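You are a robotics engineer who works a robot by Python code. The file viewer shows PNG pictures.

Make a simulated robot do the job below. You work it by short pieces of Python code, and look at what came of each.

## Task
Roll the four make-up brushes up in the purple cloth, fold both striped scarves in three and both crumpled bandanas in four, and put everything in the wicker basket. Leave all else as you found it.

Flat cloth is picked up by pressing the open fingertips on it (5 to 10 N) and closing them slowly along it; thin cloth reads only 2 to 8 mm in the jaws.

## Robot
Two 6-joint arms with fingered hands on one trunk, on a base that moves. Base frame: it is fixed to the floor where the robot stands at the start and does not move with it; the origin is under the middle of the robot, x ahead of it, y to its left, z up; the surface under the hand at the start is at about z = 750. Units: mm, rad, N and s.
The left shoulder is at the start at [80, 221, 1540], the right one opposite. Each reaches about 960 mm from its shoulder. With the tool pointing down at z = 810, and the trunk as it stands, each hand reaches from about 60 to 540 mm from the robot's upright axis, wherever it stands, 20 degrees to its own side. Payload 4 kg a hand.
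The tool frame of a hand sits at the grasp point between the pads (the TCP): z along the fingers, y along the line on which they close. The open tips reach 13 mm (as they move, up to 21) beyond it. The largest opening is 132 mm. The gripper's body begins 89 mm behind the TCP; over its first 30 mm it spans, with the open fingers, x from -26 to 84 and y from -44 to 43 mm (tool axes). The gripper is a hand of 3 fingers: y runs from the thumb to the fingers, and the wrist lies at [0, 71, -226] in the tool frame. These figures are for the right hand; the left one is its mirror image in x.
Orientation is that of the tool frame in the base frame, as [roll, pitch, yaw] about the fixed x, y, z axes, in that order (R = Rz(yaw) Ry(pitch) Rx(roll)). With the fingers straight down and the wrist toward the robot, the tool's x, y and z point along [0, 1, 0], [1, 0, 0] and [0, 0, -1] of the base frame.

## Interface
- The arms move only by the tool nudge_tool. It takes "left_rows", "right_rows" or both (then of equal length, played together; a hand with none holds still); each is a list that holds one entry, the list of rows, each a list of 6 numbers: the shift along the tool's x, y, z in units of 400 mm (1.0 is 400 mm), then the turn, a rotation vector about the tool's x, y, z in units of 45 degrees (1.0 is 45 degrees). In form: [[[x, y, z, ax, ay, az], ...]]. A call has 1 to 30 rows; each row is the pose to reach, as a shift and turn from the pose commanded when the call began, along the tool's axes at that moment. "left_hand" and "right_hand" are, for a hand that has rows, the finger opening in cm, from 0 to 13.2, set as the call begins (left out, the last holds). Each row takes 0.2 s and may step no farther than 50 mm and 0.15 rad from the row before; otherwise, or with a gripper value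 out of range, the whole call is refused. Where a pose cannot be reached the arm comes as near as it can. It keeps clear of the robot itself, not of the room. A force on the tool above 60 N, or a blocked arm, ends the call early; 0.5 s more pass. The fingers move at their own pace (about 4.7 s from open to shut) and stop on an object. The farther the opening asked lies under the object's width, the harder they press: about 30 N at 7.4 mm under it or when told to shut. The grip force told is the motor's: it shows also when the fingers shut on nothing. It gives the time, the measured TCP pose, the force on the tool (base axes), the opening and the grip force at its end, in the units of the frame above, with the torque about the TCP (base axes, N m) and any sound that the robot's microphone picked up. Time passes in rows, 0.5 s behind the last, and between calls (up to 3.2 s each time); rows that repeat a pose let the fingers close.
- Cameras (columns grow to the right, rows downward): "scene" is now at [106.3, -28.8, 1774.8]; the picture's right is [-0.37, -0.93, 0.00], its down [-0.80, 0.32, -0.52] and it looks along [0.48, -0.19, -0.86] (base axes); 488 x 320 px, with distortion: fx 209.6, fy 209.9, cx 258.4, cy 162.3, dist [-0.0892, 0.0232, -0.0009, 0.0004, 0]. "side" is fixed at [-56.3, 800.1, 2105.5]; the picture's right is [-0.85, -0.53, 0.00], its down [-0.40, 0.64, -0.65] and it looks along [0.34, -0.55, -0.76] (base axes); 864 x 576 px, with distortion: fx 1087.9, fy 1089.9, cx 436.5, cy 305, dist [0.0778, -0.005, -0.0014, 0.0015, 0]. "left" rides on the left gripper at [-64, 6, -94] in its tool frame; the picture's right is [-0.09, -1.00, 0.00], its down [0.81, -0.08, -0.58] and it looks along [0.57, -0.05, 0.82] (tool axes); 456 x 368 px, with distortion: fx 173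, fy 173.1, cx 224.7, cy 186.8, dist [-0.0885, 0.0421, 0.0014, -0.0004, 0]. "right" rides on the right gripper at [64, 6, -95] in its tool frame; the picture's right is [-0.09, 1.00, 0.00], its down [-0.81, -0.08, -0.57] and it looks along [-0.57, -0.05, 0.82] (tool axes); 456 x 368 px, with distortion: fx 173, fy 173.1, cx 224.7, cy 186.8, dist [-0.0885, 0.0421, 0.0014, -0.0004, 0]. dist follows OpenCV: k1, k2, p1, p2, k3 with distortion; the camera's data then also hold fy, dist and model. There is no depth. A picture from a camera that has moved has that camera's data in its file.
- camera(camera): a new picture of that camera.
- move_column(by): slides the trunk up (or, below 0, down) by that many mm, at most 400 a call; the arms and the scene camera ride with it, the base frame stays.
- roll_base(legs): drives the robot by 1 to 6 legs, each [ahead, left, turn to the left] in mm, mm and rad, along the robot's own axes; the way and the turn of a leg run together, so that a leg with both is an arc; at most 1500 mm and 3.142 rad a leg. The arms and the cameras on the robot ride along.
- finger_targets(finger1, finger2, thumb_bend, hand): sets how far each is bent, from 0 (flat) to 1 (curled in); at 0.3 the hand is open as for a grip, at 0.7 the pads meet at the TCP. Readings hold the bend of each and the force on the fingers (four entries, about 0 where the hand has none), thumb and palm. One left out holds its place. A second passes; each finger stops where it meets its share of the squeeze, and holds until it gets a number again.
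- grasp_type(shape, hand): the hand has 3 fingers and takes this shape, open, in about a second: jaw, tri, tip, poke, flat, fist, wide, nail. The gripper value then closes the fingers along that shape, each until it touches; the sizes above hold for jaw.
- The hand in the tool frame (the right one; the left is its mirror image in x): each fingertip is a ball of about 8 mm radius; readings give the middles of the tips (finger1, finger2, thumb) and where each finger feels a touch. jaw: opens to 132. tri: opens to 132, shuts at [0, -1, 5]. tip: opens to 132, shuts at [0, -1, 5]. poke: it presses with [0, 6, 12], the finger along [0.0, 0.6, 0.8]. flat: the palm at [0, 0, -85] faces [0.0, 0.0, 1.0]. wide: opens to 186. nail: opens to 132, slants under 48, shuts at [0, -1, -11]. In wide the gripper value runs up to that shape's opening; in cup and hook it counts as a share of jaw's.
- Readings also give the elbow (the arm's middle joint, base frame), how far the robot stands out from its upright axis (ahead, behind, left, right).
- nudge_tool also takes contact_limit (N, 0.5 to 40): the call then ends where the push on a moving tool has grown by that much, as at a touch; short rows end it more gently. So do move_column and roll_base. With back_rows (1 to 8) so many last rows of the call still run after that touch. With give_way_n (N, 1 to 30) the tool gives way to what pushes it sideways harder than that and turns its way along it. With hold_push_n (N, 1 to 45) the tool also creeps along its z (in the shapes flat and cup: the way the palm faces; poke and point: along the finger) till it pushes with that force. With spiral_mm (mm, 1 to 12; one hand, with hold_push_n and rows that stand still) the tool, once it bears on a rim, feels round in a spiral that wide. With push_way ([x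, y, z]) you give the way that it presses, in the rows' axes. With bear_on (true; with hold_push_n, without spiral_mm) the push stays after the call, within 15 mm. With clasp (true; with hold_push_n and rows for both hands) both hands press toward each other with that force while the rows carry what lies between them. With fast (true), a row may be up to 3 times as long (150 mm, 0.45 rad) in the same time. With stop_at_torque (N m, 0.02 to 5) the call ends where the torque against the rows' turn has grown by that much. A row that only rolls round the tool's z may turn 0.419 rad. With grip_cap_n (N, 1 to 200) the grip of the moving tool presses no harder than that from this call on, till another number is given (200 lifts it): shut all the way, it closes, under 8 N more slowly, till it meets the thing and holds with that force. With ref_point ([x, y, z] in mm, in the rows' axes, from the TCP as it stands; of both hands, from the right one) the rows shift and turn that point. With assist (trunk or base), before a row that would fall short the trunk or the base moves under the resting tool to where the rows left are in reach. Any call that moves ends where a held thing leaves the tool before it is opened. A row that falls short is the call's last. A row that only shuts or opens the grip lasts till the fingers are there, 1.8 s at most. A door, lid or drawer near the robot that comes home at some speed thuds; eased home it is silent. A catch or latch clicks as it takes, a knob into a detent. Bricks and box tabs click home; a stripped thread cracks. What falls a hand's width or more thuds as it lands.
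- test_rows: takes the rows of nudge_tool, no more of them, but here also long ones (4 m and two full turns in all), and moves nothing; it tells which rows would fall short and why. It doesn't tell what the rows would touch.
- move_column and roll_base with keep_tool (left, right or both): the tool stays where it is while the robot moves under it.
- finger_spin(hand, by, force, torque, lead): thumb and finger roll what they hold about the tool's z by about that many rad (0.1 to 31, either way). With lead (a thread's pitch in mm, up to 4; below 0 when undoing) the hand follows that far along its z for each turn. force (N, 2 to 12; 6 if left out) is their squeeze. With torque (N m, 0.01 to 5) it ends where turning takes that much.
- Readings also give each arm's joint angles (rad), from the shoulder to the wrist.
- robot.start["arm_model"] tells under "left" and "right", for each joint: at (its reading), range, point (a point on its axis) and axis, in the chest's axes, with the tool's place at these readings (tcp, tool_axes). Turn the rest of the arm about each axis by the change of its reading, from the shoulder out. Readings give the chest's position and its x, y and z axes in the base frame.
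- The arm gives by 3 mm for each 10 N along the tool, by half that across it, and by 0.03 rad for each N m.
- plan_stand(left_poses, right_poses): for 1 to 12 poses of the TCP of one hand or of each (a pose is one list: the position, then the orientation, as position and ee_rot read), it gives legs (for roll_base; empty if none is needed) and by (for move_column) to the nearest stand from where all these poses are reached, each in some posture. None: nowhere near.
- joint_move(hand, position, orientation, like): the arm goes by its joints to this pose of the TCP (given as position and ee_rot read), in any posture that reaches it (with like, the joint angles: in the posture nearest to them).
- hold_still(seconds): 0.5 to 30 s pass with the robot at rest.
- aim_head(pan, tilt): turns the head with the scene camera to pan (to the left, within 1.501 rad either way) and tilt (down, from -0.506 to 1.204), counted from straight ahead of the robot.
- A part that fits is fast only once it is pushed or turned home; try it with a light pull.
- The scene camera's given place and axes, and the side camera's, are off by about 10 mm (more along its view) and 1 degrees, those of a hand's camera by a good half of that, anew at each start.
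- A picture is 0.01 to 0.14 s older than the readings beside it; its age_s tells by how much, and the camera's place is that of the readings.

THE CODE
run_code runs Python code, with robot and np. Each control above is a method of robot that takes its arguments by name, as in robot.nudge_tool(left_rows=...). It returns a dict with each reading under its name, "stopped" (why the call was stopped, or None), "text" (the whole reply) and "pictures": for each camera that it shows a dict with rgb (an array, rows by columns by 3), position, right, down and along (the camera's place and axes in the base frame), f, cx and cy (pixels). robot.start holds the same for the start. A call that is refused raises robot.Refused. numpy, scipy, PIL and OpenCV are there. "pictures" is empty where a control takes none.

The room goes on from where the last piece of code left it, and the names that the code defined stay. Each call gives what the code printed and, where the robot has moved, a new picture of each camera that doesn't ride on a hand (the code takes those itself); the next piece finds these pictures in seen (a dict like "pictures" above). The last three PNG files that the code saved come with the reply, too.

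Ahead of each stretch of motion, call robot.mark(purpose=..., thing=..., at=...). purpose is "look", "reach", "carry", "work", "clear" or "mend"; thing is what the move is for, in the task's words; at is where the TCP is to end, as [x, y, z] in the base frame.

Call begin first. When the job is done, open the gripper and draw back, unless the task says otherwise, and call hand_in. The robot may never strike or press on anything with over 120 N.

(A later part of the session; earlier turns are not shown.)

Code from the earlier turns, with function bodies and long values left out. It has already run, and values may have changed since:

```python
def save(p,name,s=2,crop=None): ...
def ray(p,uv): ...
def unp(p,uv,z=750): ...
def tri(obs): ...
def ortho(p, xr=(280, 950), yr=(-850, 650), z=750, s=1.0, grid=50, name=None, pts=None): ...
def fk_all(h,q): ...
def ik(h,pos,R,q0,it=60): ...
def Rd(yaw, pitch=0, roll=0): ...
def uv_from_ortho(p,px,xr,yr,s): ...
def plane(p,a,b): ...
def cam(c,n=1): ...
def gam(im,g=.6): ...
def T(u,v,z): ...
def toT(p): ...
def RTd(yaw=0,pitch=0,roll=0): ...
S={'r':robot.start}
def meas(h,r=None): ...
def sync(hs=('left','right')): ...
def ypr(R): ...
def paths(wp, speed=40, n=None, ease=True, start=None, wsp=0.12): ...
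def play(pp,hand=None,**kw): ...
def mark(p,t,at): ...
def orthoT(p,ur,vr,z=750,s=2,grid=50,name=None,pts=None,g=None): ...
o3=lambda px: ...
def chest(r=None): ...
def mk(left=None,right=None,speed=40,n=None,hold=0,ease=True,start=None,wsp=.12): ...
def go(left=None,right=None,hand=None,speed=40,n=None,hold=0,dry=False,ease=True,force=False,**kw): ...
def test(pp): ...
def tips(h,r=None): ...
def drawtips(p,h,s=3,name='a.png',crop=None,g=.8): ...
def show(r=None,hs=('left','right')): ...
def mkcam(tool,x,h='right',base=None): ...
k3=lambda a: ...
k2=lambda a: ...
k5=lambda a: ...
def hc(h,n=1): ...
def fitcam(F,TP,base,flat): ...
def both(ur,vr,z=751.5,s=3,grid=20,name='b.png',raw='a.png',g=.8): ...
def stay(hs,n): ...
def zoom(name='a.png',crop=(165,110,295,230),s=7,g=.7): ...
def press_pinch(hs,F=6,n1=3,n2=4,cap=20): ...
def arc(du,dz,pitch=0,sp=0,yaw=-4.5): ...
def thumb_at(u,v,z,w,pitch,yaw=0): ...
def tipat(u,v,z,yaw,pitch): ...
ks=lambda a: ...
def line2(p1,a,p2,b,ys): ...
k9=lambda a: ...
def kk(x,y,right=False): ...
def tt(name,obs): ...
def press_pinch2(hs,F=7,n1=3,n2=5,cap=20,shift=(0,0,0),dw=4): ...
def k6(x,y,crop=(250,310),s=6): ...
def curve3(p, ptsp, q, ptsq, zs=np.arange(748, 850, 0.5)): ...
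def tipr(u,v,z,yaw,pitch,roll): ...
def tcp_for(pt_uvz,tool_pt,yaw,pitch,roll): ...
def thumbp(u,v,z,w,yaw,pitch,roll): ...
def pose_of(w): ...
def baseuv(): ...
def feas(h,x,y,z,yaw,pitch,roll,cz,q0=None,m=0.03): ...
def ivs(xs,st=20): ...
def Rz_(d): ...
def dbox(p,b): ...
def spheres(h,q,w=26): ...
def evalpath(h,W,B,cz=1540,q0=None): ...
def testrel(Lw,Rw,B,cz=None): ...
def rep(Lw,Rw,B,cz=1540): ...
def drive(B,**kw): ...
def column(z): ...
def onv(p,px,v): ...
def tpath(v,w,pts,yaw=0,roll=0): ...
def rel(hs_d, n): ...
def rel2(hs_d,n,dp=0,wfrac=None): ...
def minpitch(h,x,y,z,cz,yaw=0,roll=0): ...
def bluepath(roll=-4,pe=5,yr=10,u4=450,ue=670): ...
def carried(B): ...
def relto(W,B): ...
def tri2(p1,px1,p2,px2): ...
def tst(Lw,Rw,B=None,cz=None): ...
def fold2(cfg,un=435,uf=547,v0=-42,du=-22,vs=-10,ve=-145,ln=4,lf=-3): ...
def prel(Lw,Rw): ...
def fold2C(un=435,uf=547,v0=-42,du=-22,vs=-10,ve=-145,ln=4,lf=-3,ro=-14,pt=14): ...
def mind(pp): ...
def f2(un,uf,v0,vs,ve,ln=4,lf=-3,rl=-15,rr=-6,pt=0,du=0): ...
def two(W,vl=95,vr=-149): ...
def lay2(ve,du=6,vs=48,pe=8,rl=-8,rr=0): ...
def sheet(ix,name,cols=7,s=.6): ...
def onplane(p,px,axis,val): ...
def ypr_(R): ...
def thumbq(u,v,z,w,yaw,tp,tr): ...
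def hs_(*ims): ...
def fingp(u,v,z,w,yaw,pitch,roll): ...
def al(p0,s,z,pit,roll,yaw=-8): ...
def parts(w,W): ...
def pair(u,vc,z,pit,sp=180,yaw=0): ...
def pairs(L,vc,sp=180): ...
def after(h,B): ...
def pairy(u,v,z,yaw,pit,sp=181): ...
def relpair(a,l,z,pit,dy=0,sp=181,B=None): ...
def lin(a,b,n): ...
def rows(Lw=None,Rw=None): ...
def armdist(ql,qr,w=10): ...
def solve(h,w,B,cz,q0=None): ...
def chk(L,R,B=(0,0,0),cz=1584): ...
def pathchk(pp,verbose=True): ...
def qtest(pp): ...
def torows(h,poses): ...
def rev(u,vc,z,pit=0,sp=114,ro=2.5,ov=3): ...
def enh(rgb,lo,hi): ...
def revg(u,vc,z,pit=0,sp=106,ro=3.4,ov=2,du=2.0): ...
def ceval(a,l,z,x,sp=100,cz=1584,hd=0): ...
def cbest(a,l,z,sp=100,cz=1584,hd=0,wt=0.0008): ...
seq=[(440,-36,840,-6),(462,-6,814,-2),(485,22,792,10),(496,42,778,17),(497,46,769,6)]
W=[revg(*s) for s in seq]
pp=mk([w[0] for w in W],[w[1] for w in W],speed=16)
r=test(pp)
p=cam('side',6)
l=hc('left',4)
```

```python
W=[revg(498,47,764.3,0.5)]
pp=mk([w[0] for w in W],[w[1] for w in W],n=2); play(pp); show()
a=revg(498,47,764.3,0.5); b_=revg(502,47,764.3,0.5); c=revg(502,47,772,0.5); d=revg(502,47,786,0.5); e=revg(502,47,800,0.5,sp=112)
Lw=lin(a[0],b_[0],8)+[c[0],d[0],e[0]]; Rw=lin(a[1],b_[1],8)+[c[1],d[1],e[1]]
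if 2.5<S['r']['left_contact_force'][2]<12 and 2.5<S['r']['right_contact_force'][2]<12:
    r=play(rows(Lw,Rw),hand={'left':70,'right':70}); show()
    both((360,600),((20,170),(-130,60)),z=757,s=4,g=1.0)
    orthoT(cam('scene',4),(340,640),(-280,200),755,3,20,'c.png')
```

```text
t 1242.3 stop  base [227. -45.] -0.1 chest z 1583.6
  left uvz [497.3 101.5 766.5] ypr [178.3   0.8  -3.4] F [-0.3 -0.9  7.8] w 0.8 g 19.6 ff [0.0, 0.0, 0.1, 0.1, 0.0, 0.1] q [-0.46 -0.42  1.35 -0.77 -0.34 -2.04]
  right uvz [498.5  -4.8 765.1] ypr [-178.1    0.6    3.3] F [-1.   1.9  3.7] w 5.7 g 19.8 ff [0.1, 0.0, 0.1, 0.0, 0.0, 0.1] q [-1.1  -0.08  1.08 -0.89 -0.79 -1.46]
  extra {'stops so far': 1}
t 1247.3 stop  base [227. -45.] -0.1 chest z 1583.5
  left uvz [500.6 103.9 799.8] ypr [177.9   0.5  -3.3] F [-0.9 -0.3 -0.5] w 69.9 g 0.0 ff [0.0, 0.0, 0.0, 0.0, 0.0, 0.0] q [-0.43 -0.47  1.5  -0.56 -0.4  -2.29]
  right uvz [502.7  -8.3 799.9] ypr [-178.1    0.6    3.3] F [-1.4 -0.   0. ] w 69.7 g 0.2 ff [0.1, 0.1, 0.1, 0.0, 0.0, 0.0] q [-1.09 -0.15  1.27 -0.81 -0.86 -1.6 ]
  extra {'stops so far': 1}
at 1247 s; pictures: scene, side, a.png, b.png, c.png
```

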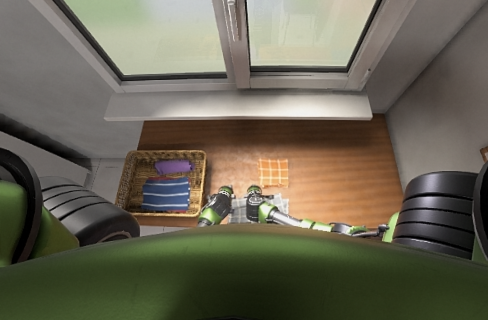

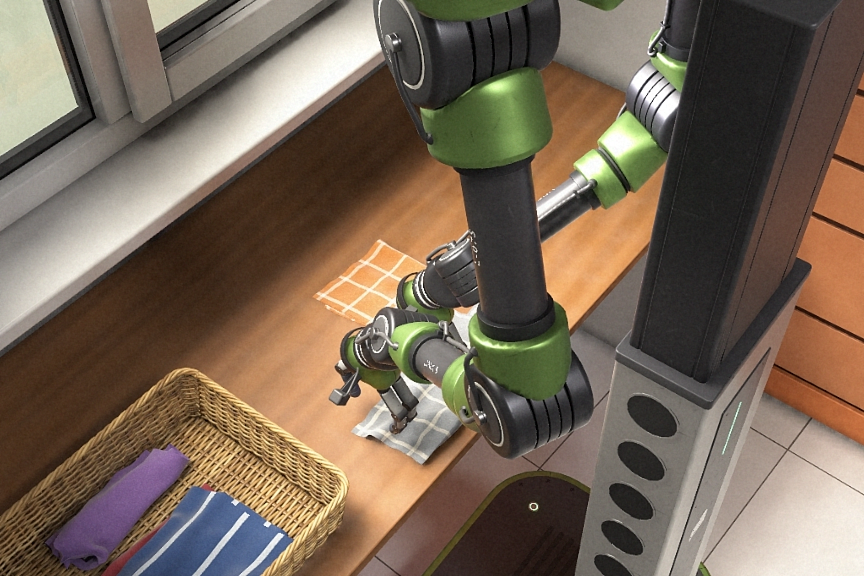

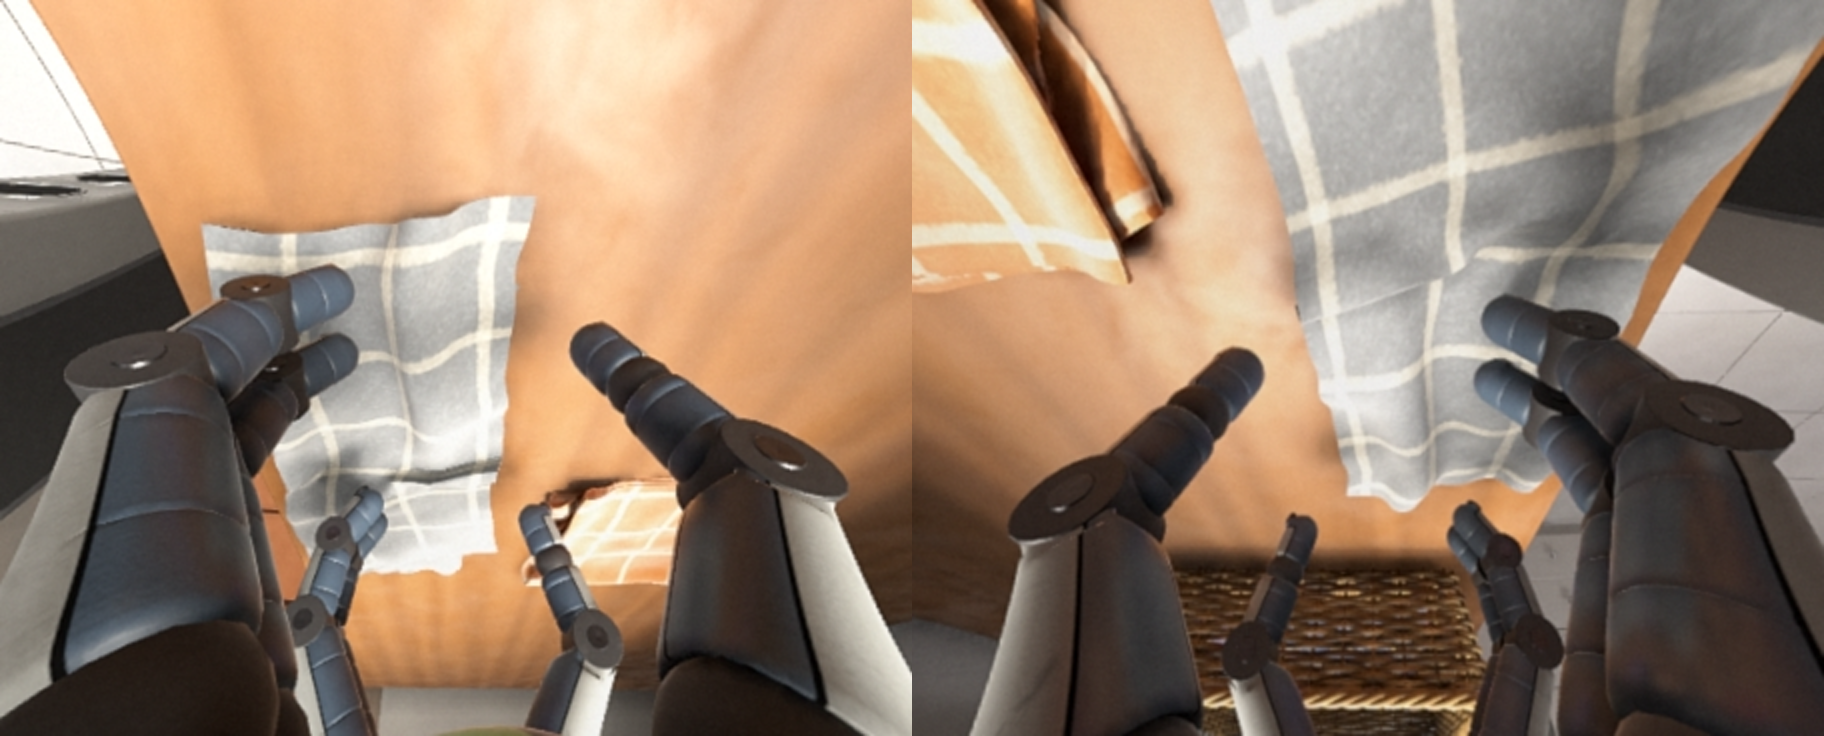

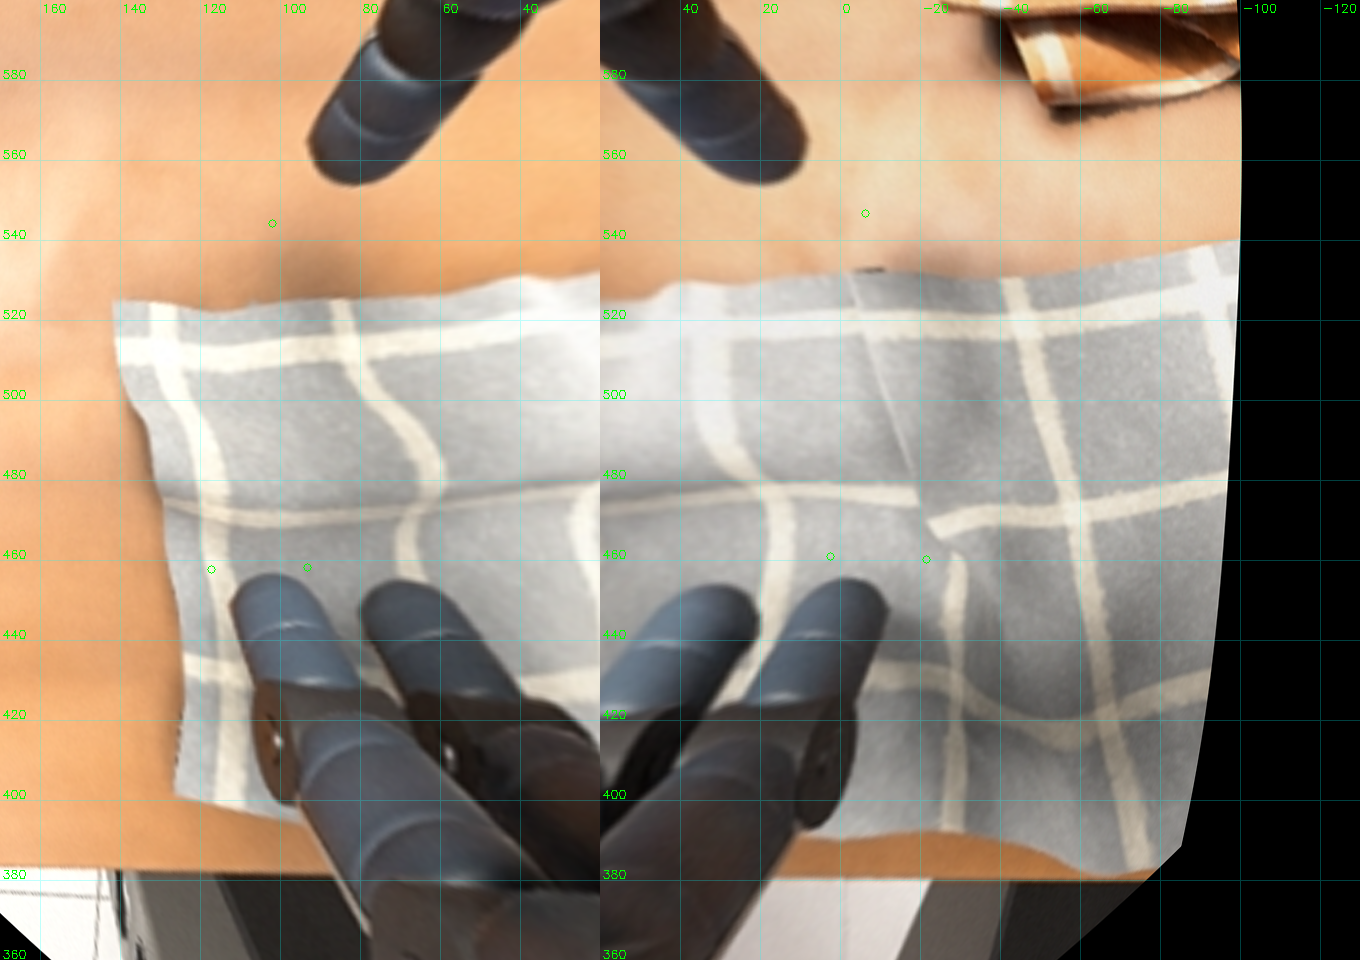

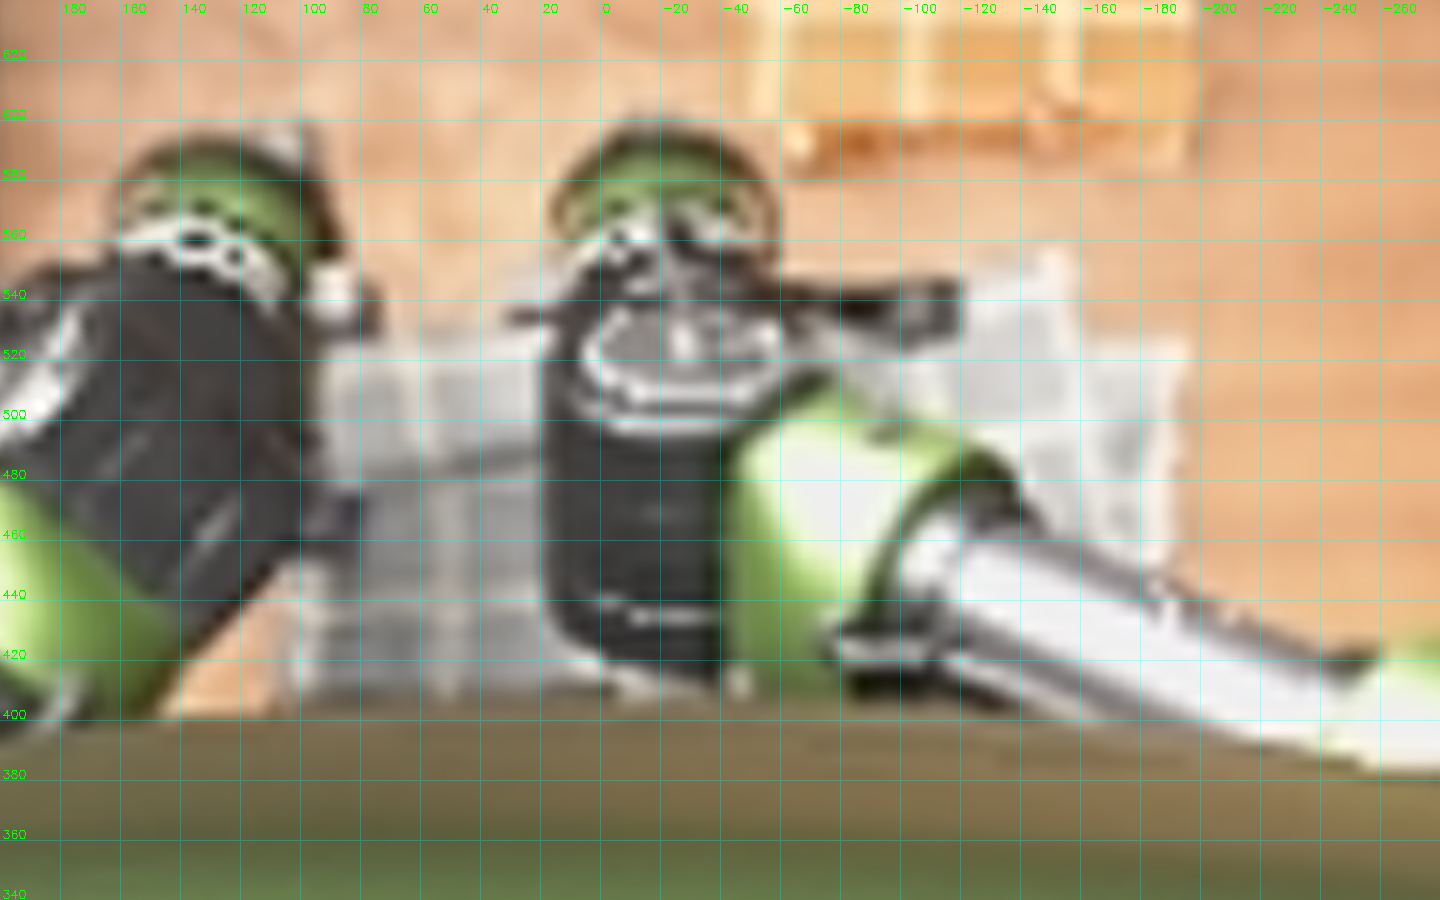

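```python
mark('mend','grey bandana',(500,-135,800))
Lw=[(492,85,815,-180,2,-2),(480,62,812,-178,2,0)]
Rw=[(502,-70,822,175,0,2),(498,-150,822,170,-4,0)]
pp=mk(Lw,Rw,speed=30); r=test(pp); pathchk(pp)
if 'every row' in r['text']:
    play(pp,hand={'left':50,'right':60}); show()
    both((360,600),((-40,160),(-240,0)),z=756,s=4,g=1.1)
    orthoT(cam('scene',4),(340,640),(-280,200),755,3,20,'c.png')
```

```text
test 7 rows: ['every row is in reach']
ok 1 mg 0.67 d [23, 31, 40, 51, 62, 73, 79] q5min 0.43
t 1249.3 stop  base [227. -45.] -0.1 chest z 1583.5
  left uvz [479.5  63.4 811.8] ypr [-1.781e+02  2.200e+00  1.000e-01] F [-0.2  0.3  0.2] w 50.2 g 0.0 ff [0.0, 0.0, 0.0, 0.0, 0.0, 0.0] q [-0.87 -0.46  1.53 -0.86 -0.77 -1.69]
  right uvz [ 497.3 -150.1  822.1] ypr [169.7  -4.    0. ] F [-1.4  0.5 -0.2] w 59.6 g 0.1 ff [0.0, 0.0, 0.0, 0.0, 0.0, 0.0] q [-0.73 -0.39  1.56 -0.66 -0.87 -1.87]
  extra {'stops so far': 1}
at 1249 s; pictures: scene, side, a.png, b.png, c.png
```

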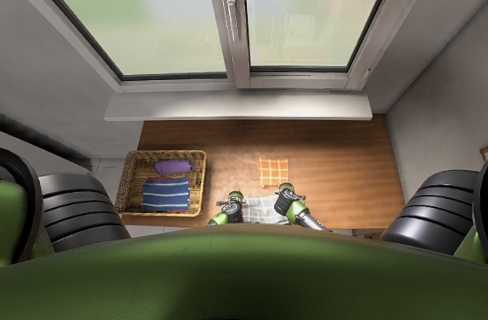

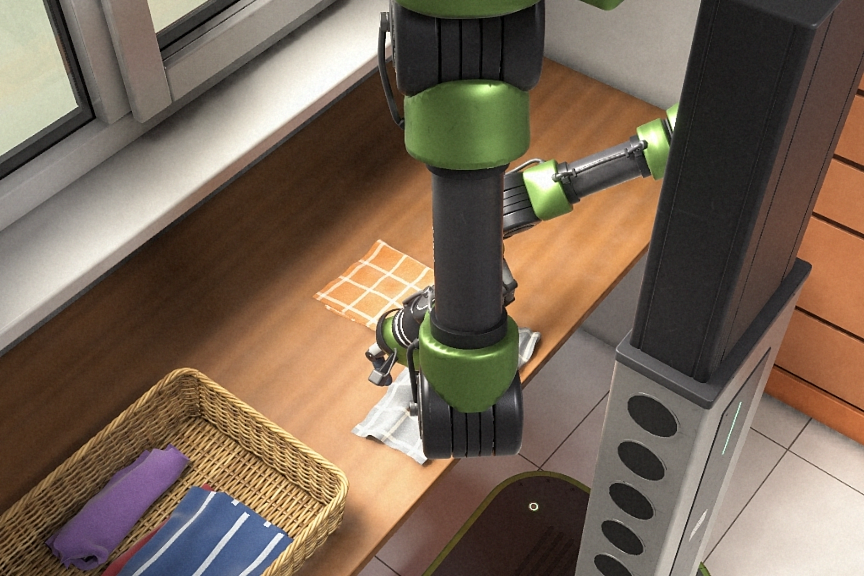

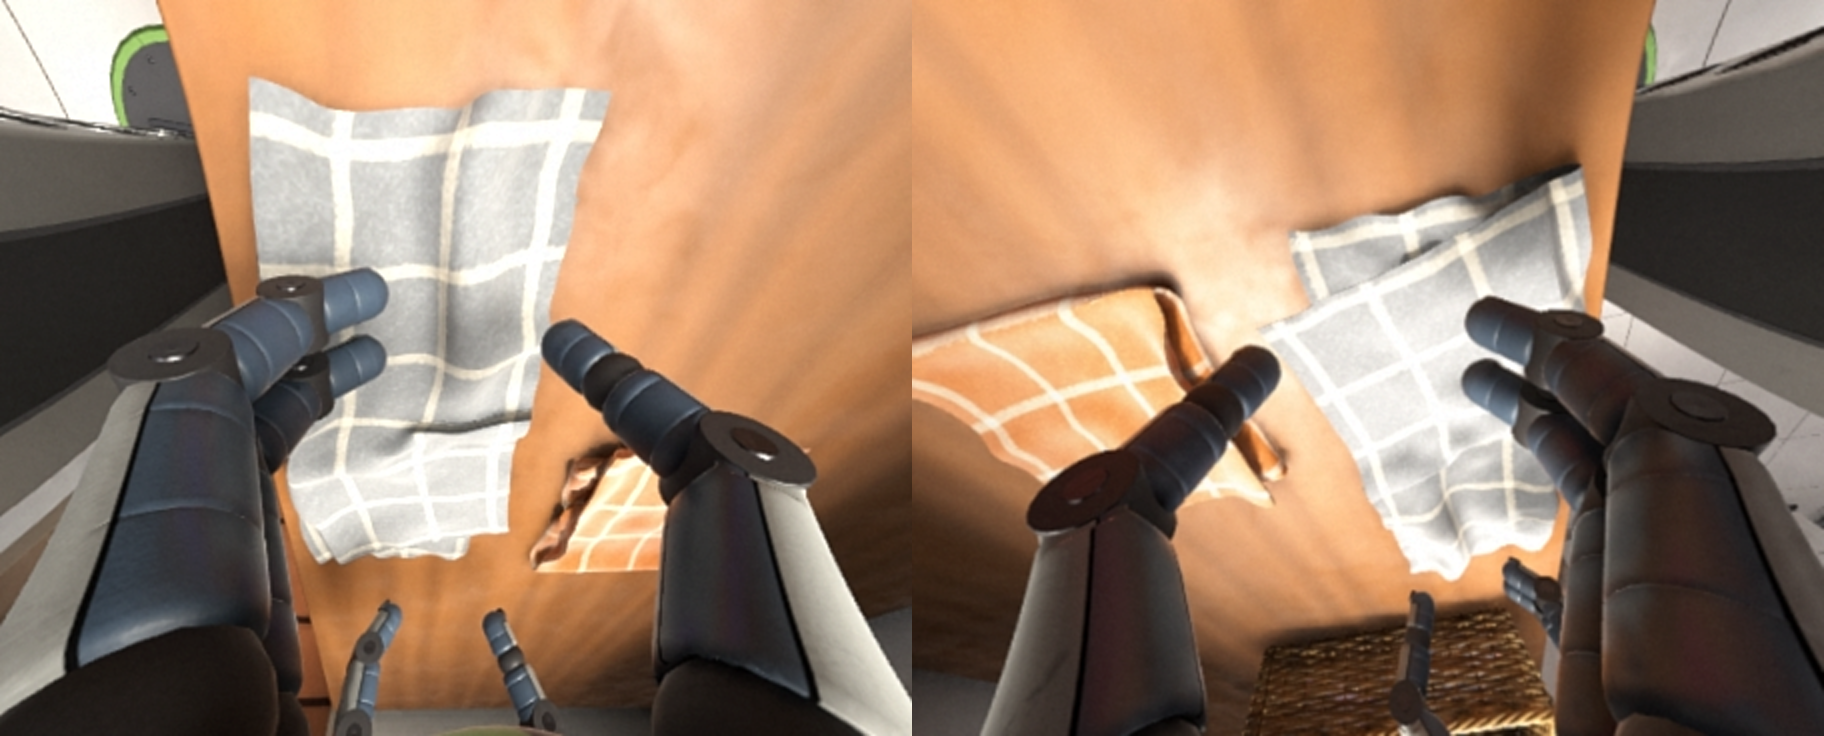

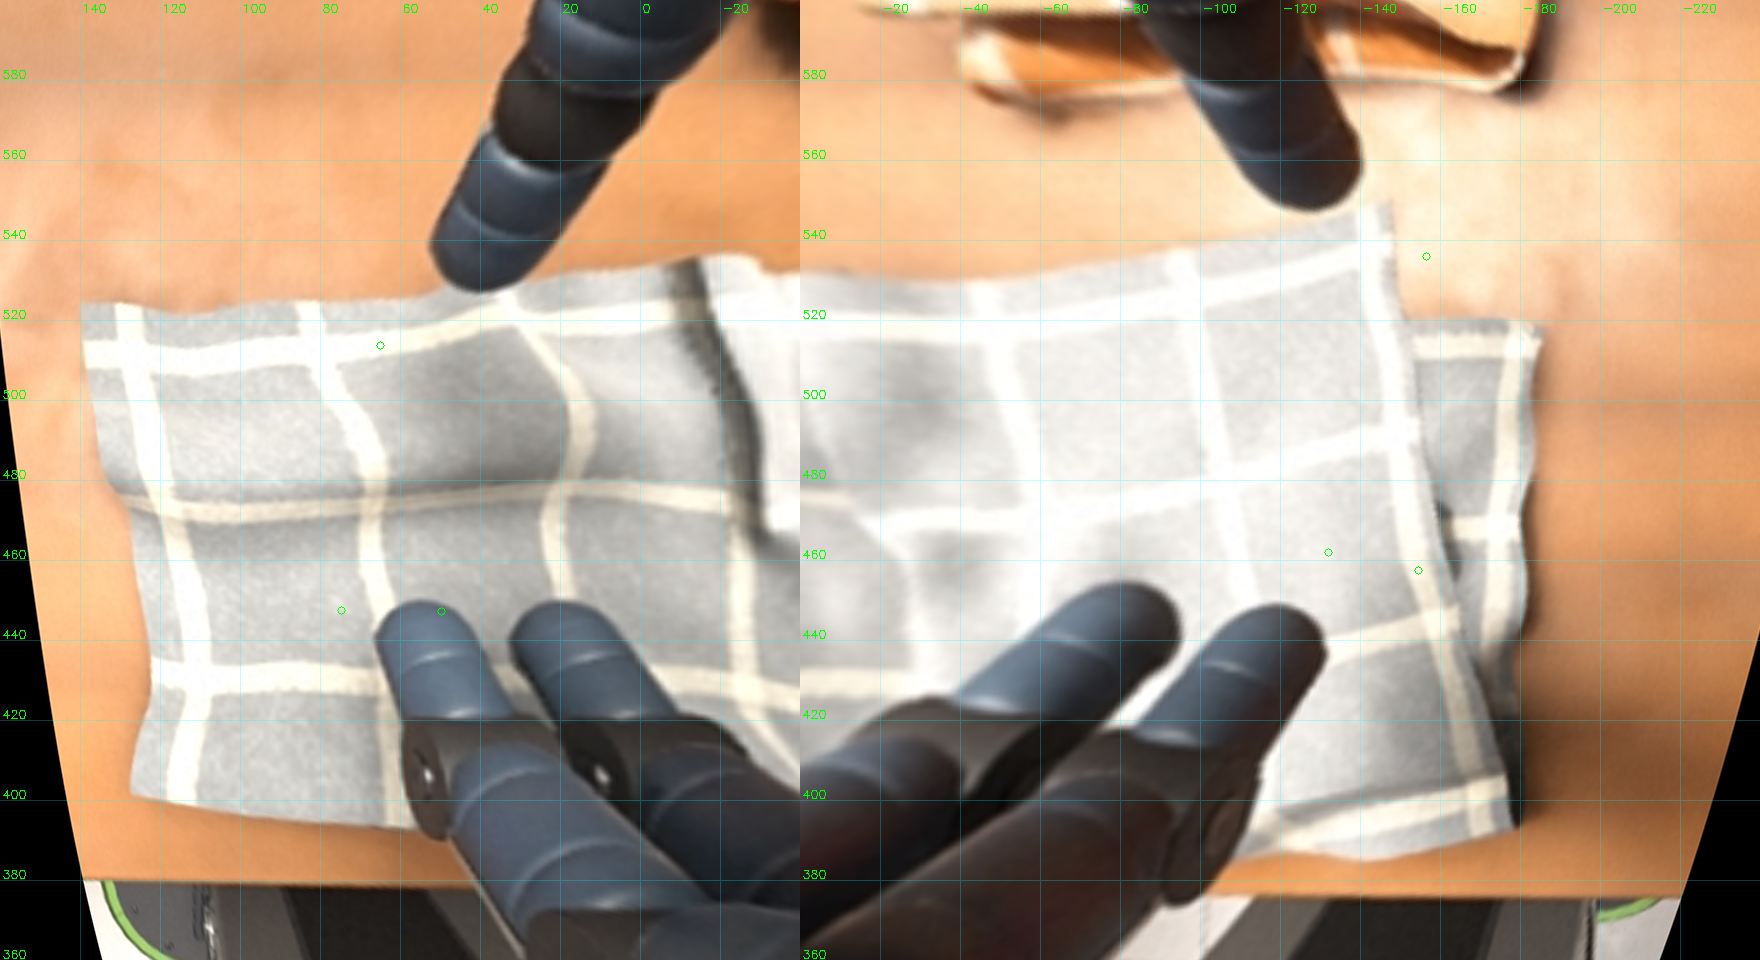

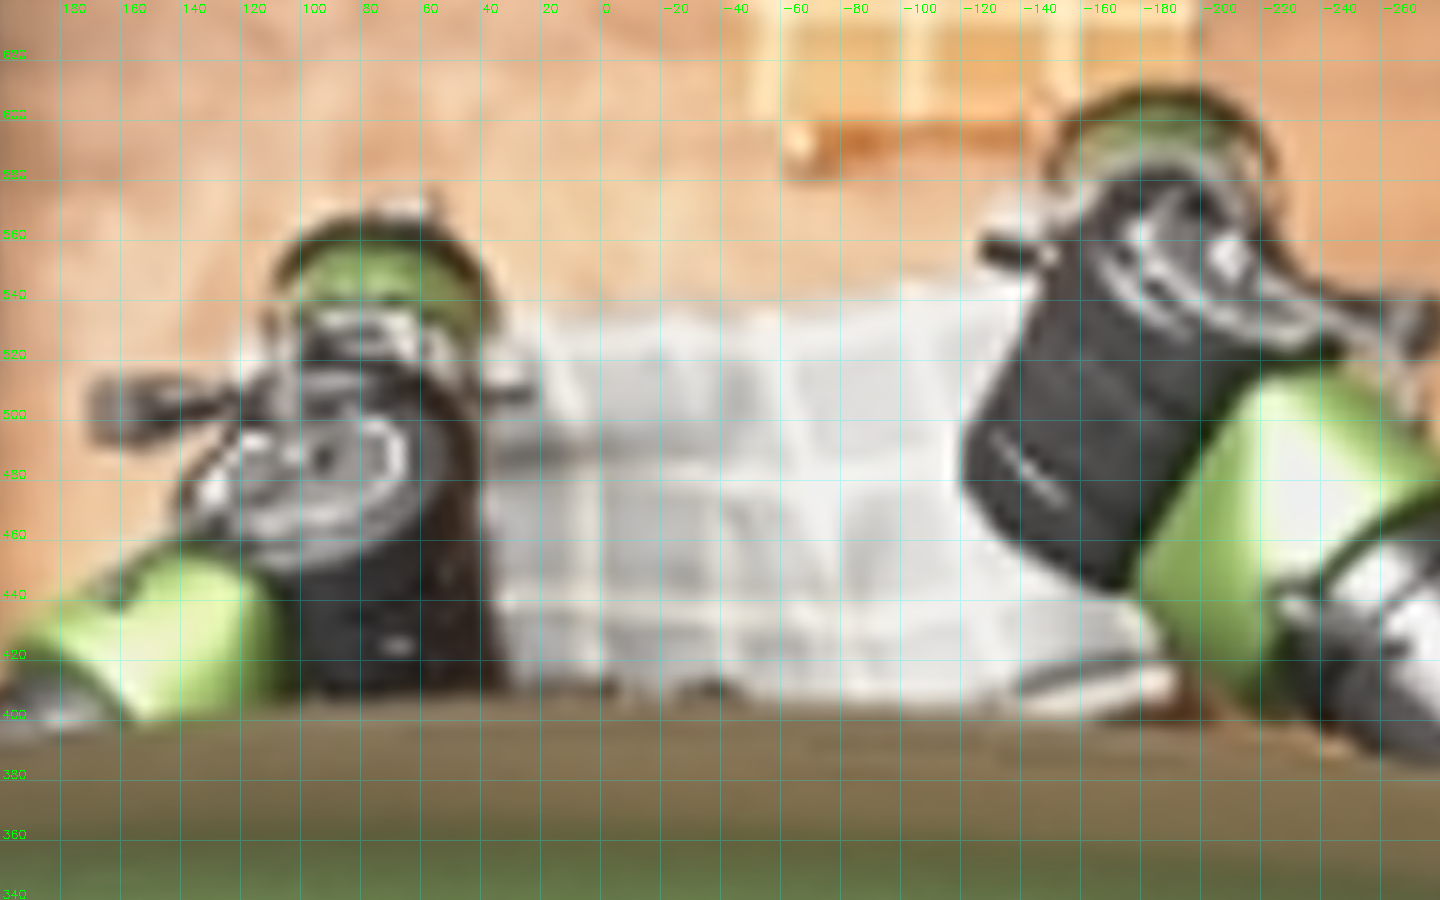

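```python
t0_=thumbp(535,-132,772,60,172,-10,0); t1=thumbp(535,-132,760,60,172,-10,0)
Lw=[(478,52,780,-180,0,0),(478,50,765.3,-180,0,0)]
pp=mk(Lw,[t0_,t1],n=5); r=test(pp); pathchk(pp)
if 'every row' in r['text']:
    play(pp); show(); print(toT(tips('left')).round(1),toT(tips('right')).round(1))
    both((420,600),((-40,120),(-240,-40)),z=756,s=4,g=1.1)
```

```text
test 5 rows: ['every row is in reach']
ok 1 mg 0.71 d [72, 62, 56, 55, 54] q5min 0.67
t 1250.9 stop  base [227. -45.] -0.1 chest z 1583.5
  left uvz [477.7  50.9 766.3] ypr [-1.8e+02  2.0e-01  1.0e-01] F [-0.2  0.1  1.4] w 50.2 g 0.0 ff [0.0, 0.0, 0.0, 0.1, 0.1, 0.0] q [-0.88 -0.36  1.32 -0.91 -0.69 -1.62]
  right uvz [ 497.6 -127.   771.7] ypr [171.8  -9.7   0.2] F [-0.4 -0.2  0.8] w 59.4 g 0.2 ff [0.1, 0.0, 0.0, 0.1, 0.0, 0.0] q [-0.73 -0.25  1.29 -0.6  -0.79 -1.9 ]
  extra {'stops so far': 1}
[[445.8  63.1 761.4]
 [444.7  38.3 760.8]
 [511.8  51.2 762.5]] [[ 457.8 -132.9  772.8]
 [ 461.3 -110.3  772.6]
 [ 535.5 -132.1  761.2]]
at 1251 s; pictures: scene, side, a.png, b.png
```

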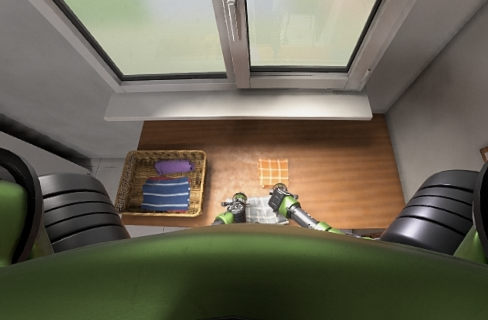

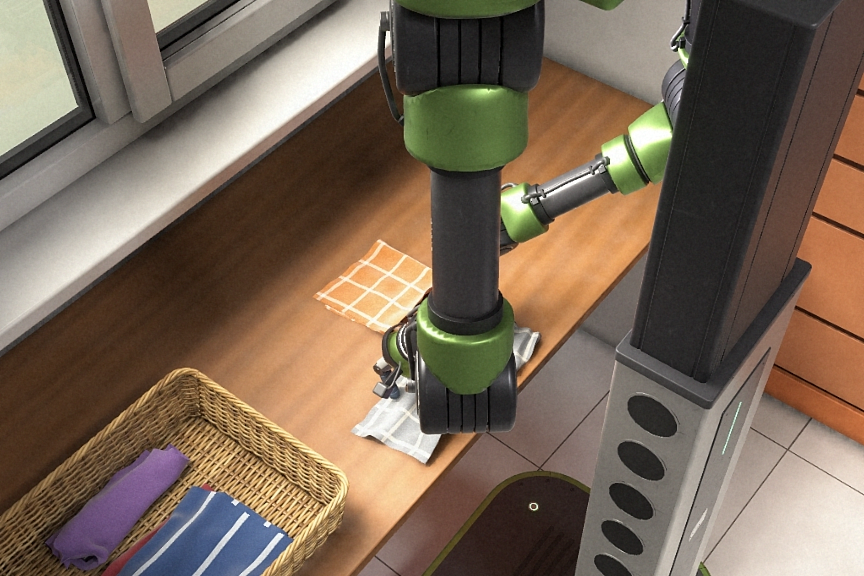

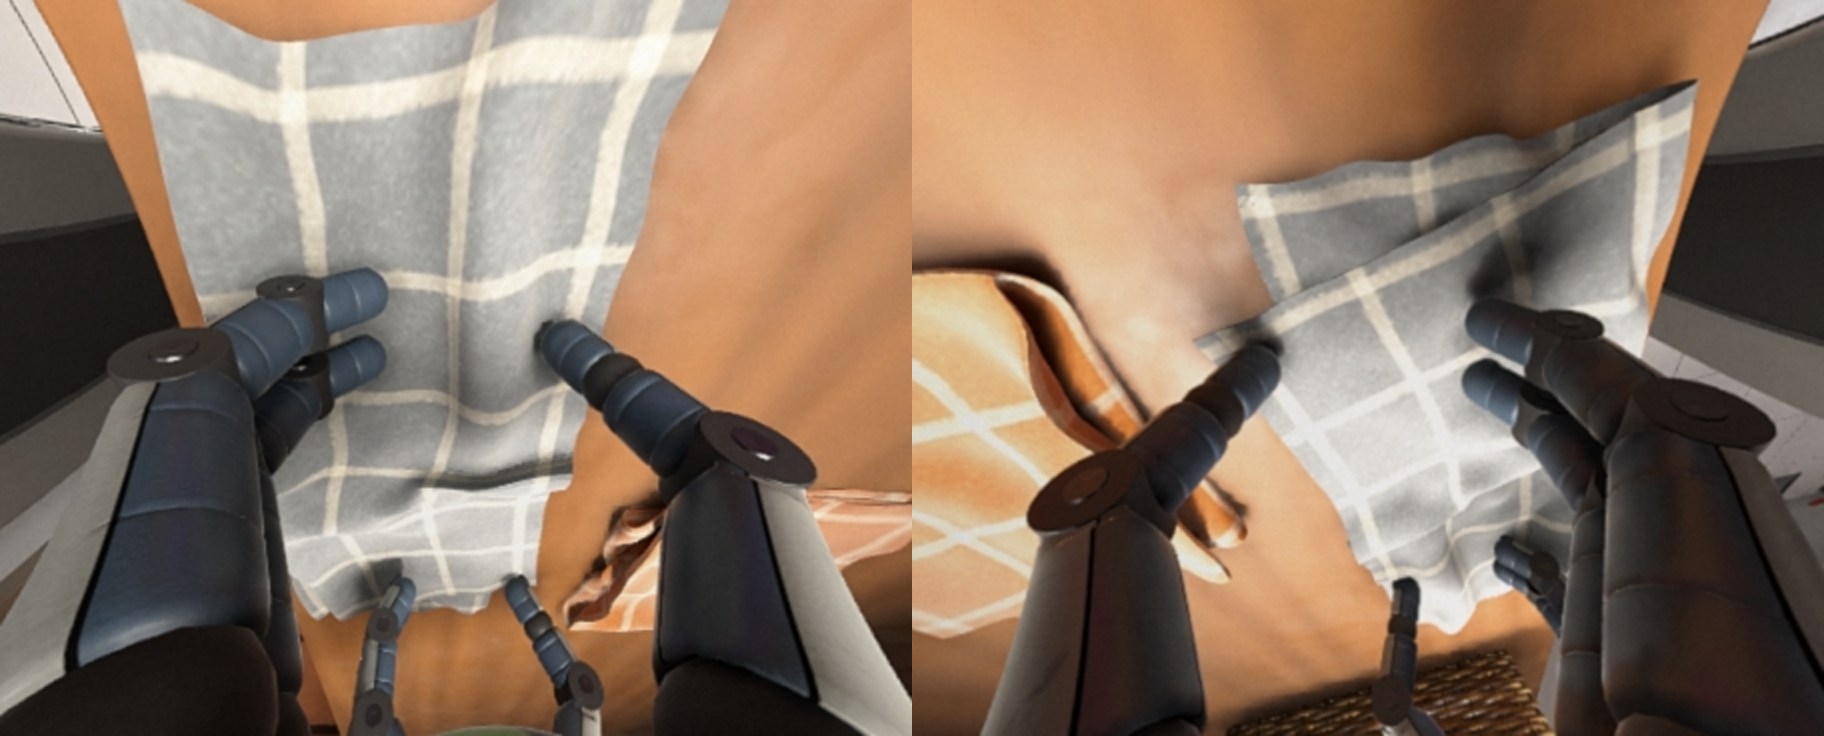

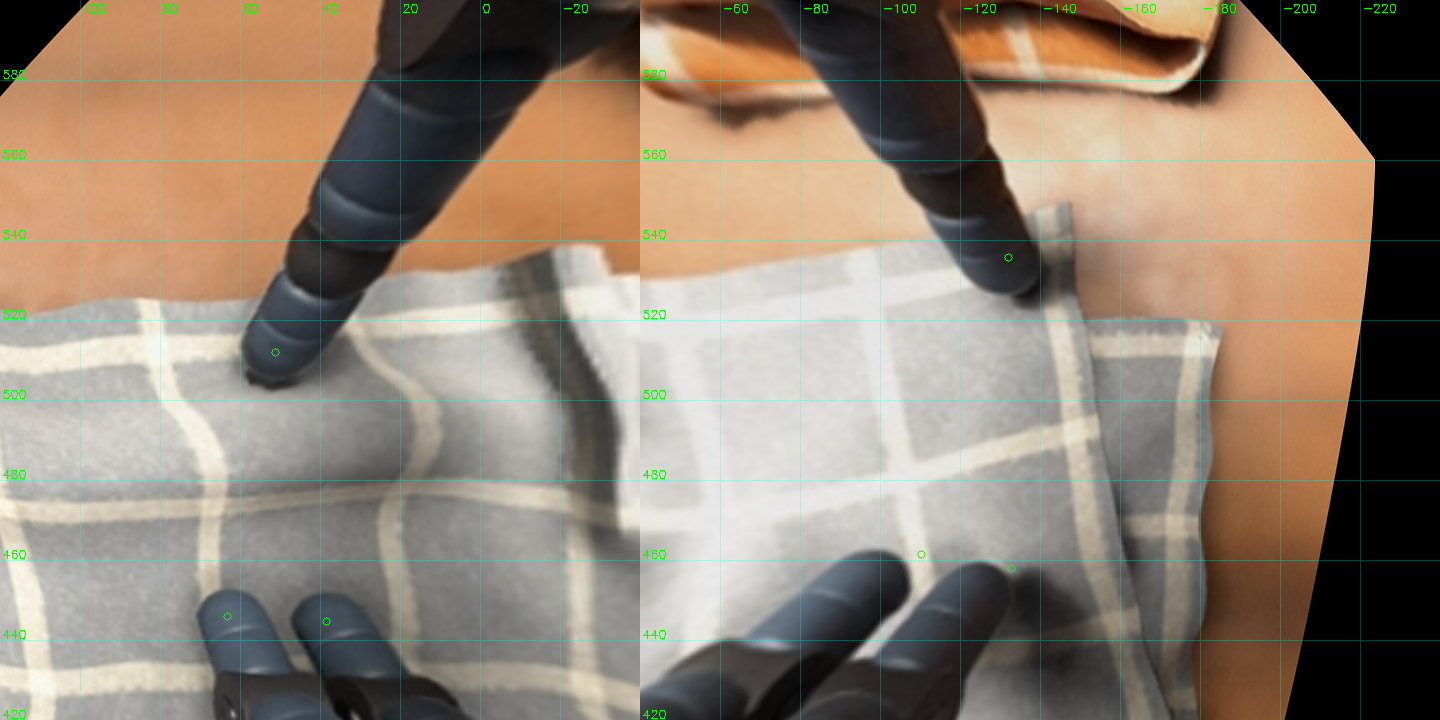

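```python
Rw=[thumbp(535,-132,758.4,60,172,-10,0)]*2+lin(thumbp(535,-132,758.4,60,172,-10,0),thumbp(531,-166,758.4,60,172,-10,0),7)
Lw=[(478,50,763.8,-180,-1.2,0)]*len(Rw)
r=play(rows(Lw,Rw)); show(); print(toT(tips('right')).round(1))
both((360,600),((-60,160),(-240,-20)),z=756,s=4,g=1.1)
```

```text
t 1253.4 stop  base [227. -45.] -0.1 chest z 1583.5
  left uvz [478.5  50.4 765.5] ypr [-180.    -0.8   -0. ] F [-0.6  0.   3.6] w 50.6 g 0.1 ff [0.0, 0.1, 0.0, 0.0, 0.0, 0.0] q [-0.86 -0.35  1.31 -0.87 -0.67 -1.66]
  right uvz [ 494.4 -159.7  771.7] ypr [172.   -9.5  -0.2] F [-1.2  1.5  5.2] w 59.6 g 0.0 ff [0.0, 0.0, 0.0, 0.0, 0.0, 0.0] q [-0.62 -0.3   1.33 -0.58 -0.73 -2.  ]
  extra {'stops so far': 1}
[[ 454.6 -165.8  772.7]
 [ 458.1 -143.1  772.3]
 [ 532.4 -164.9  761.3]]
at 1253 s; pictures: scene, side, a.png, b.png
```

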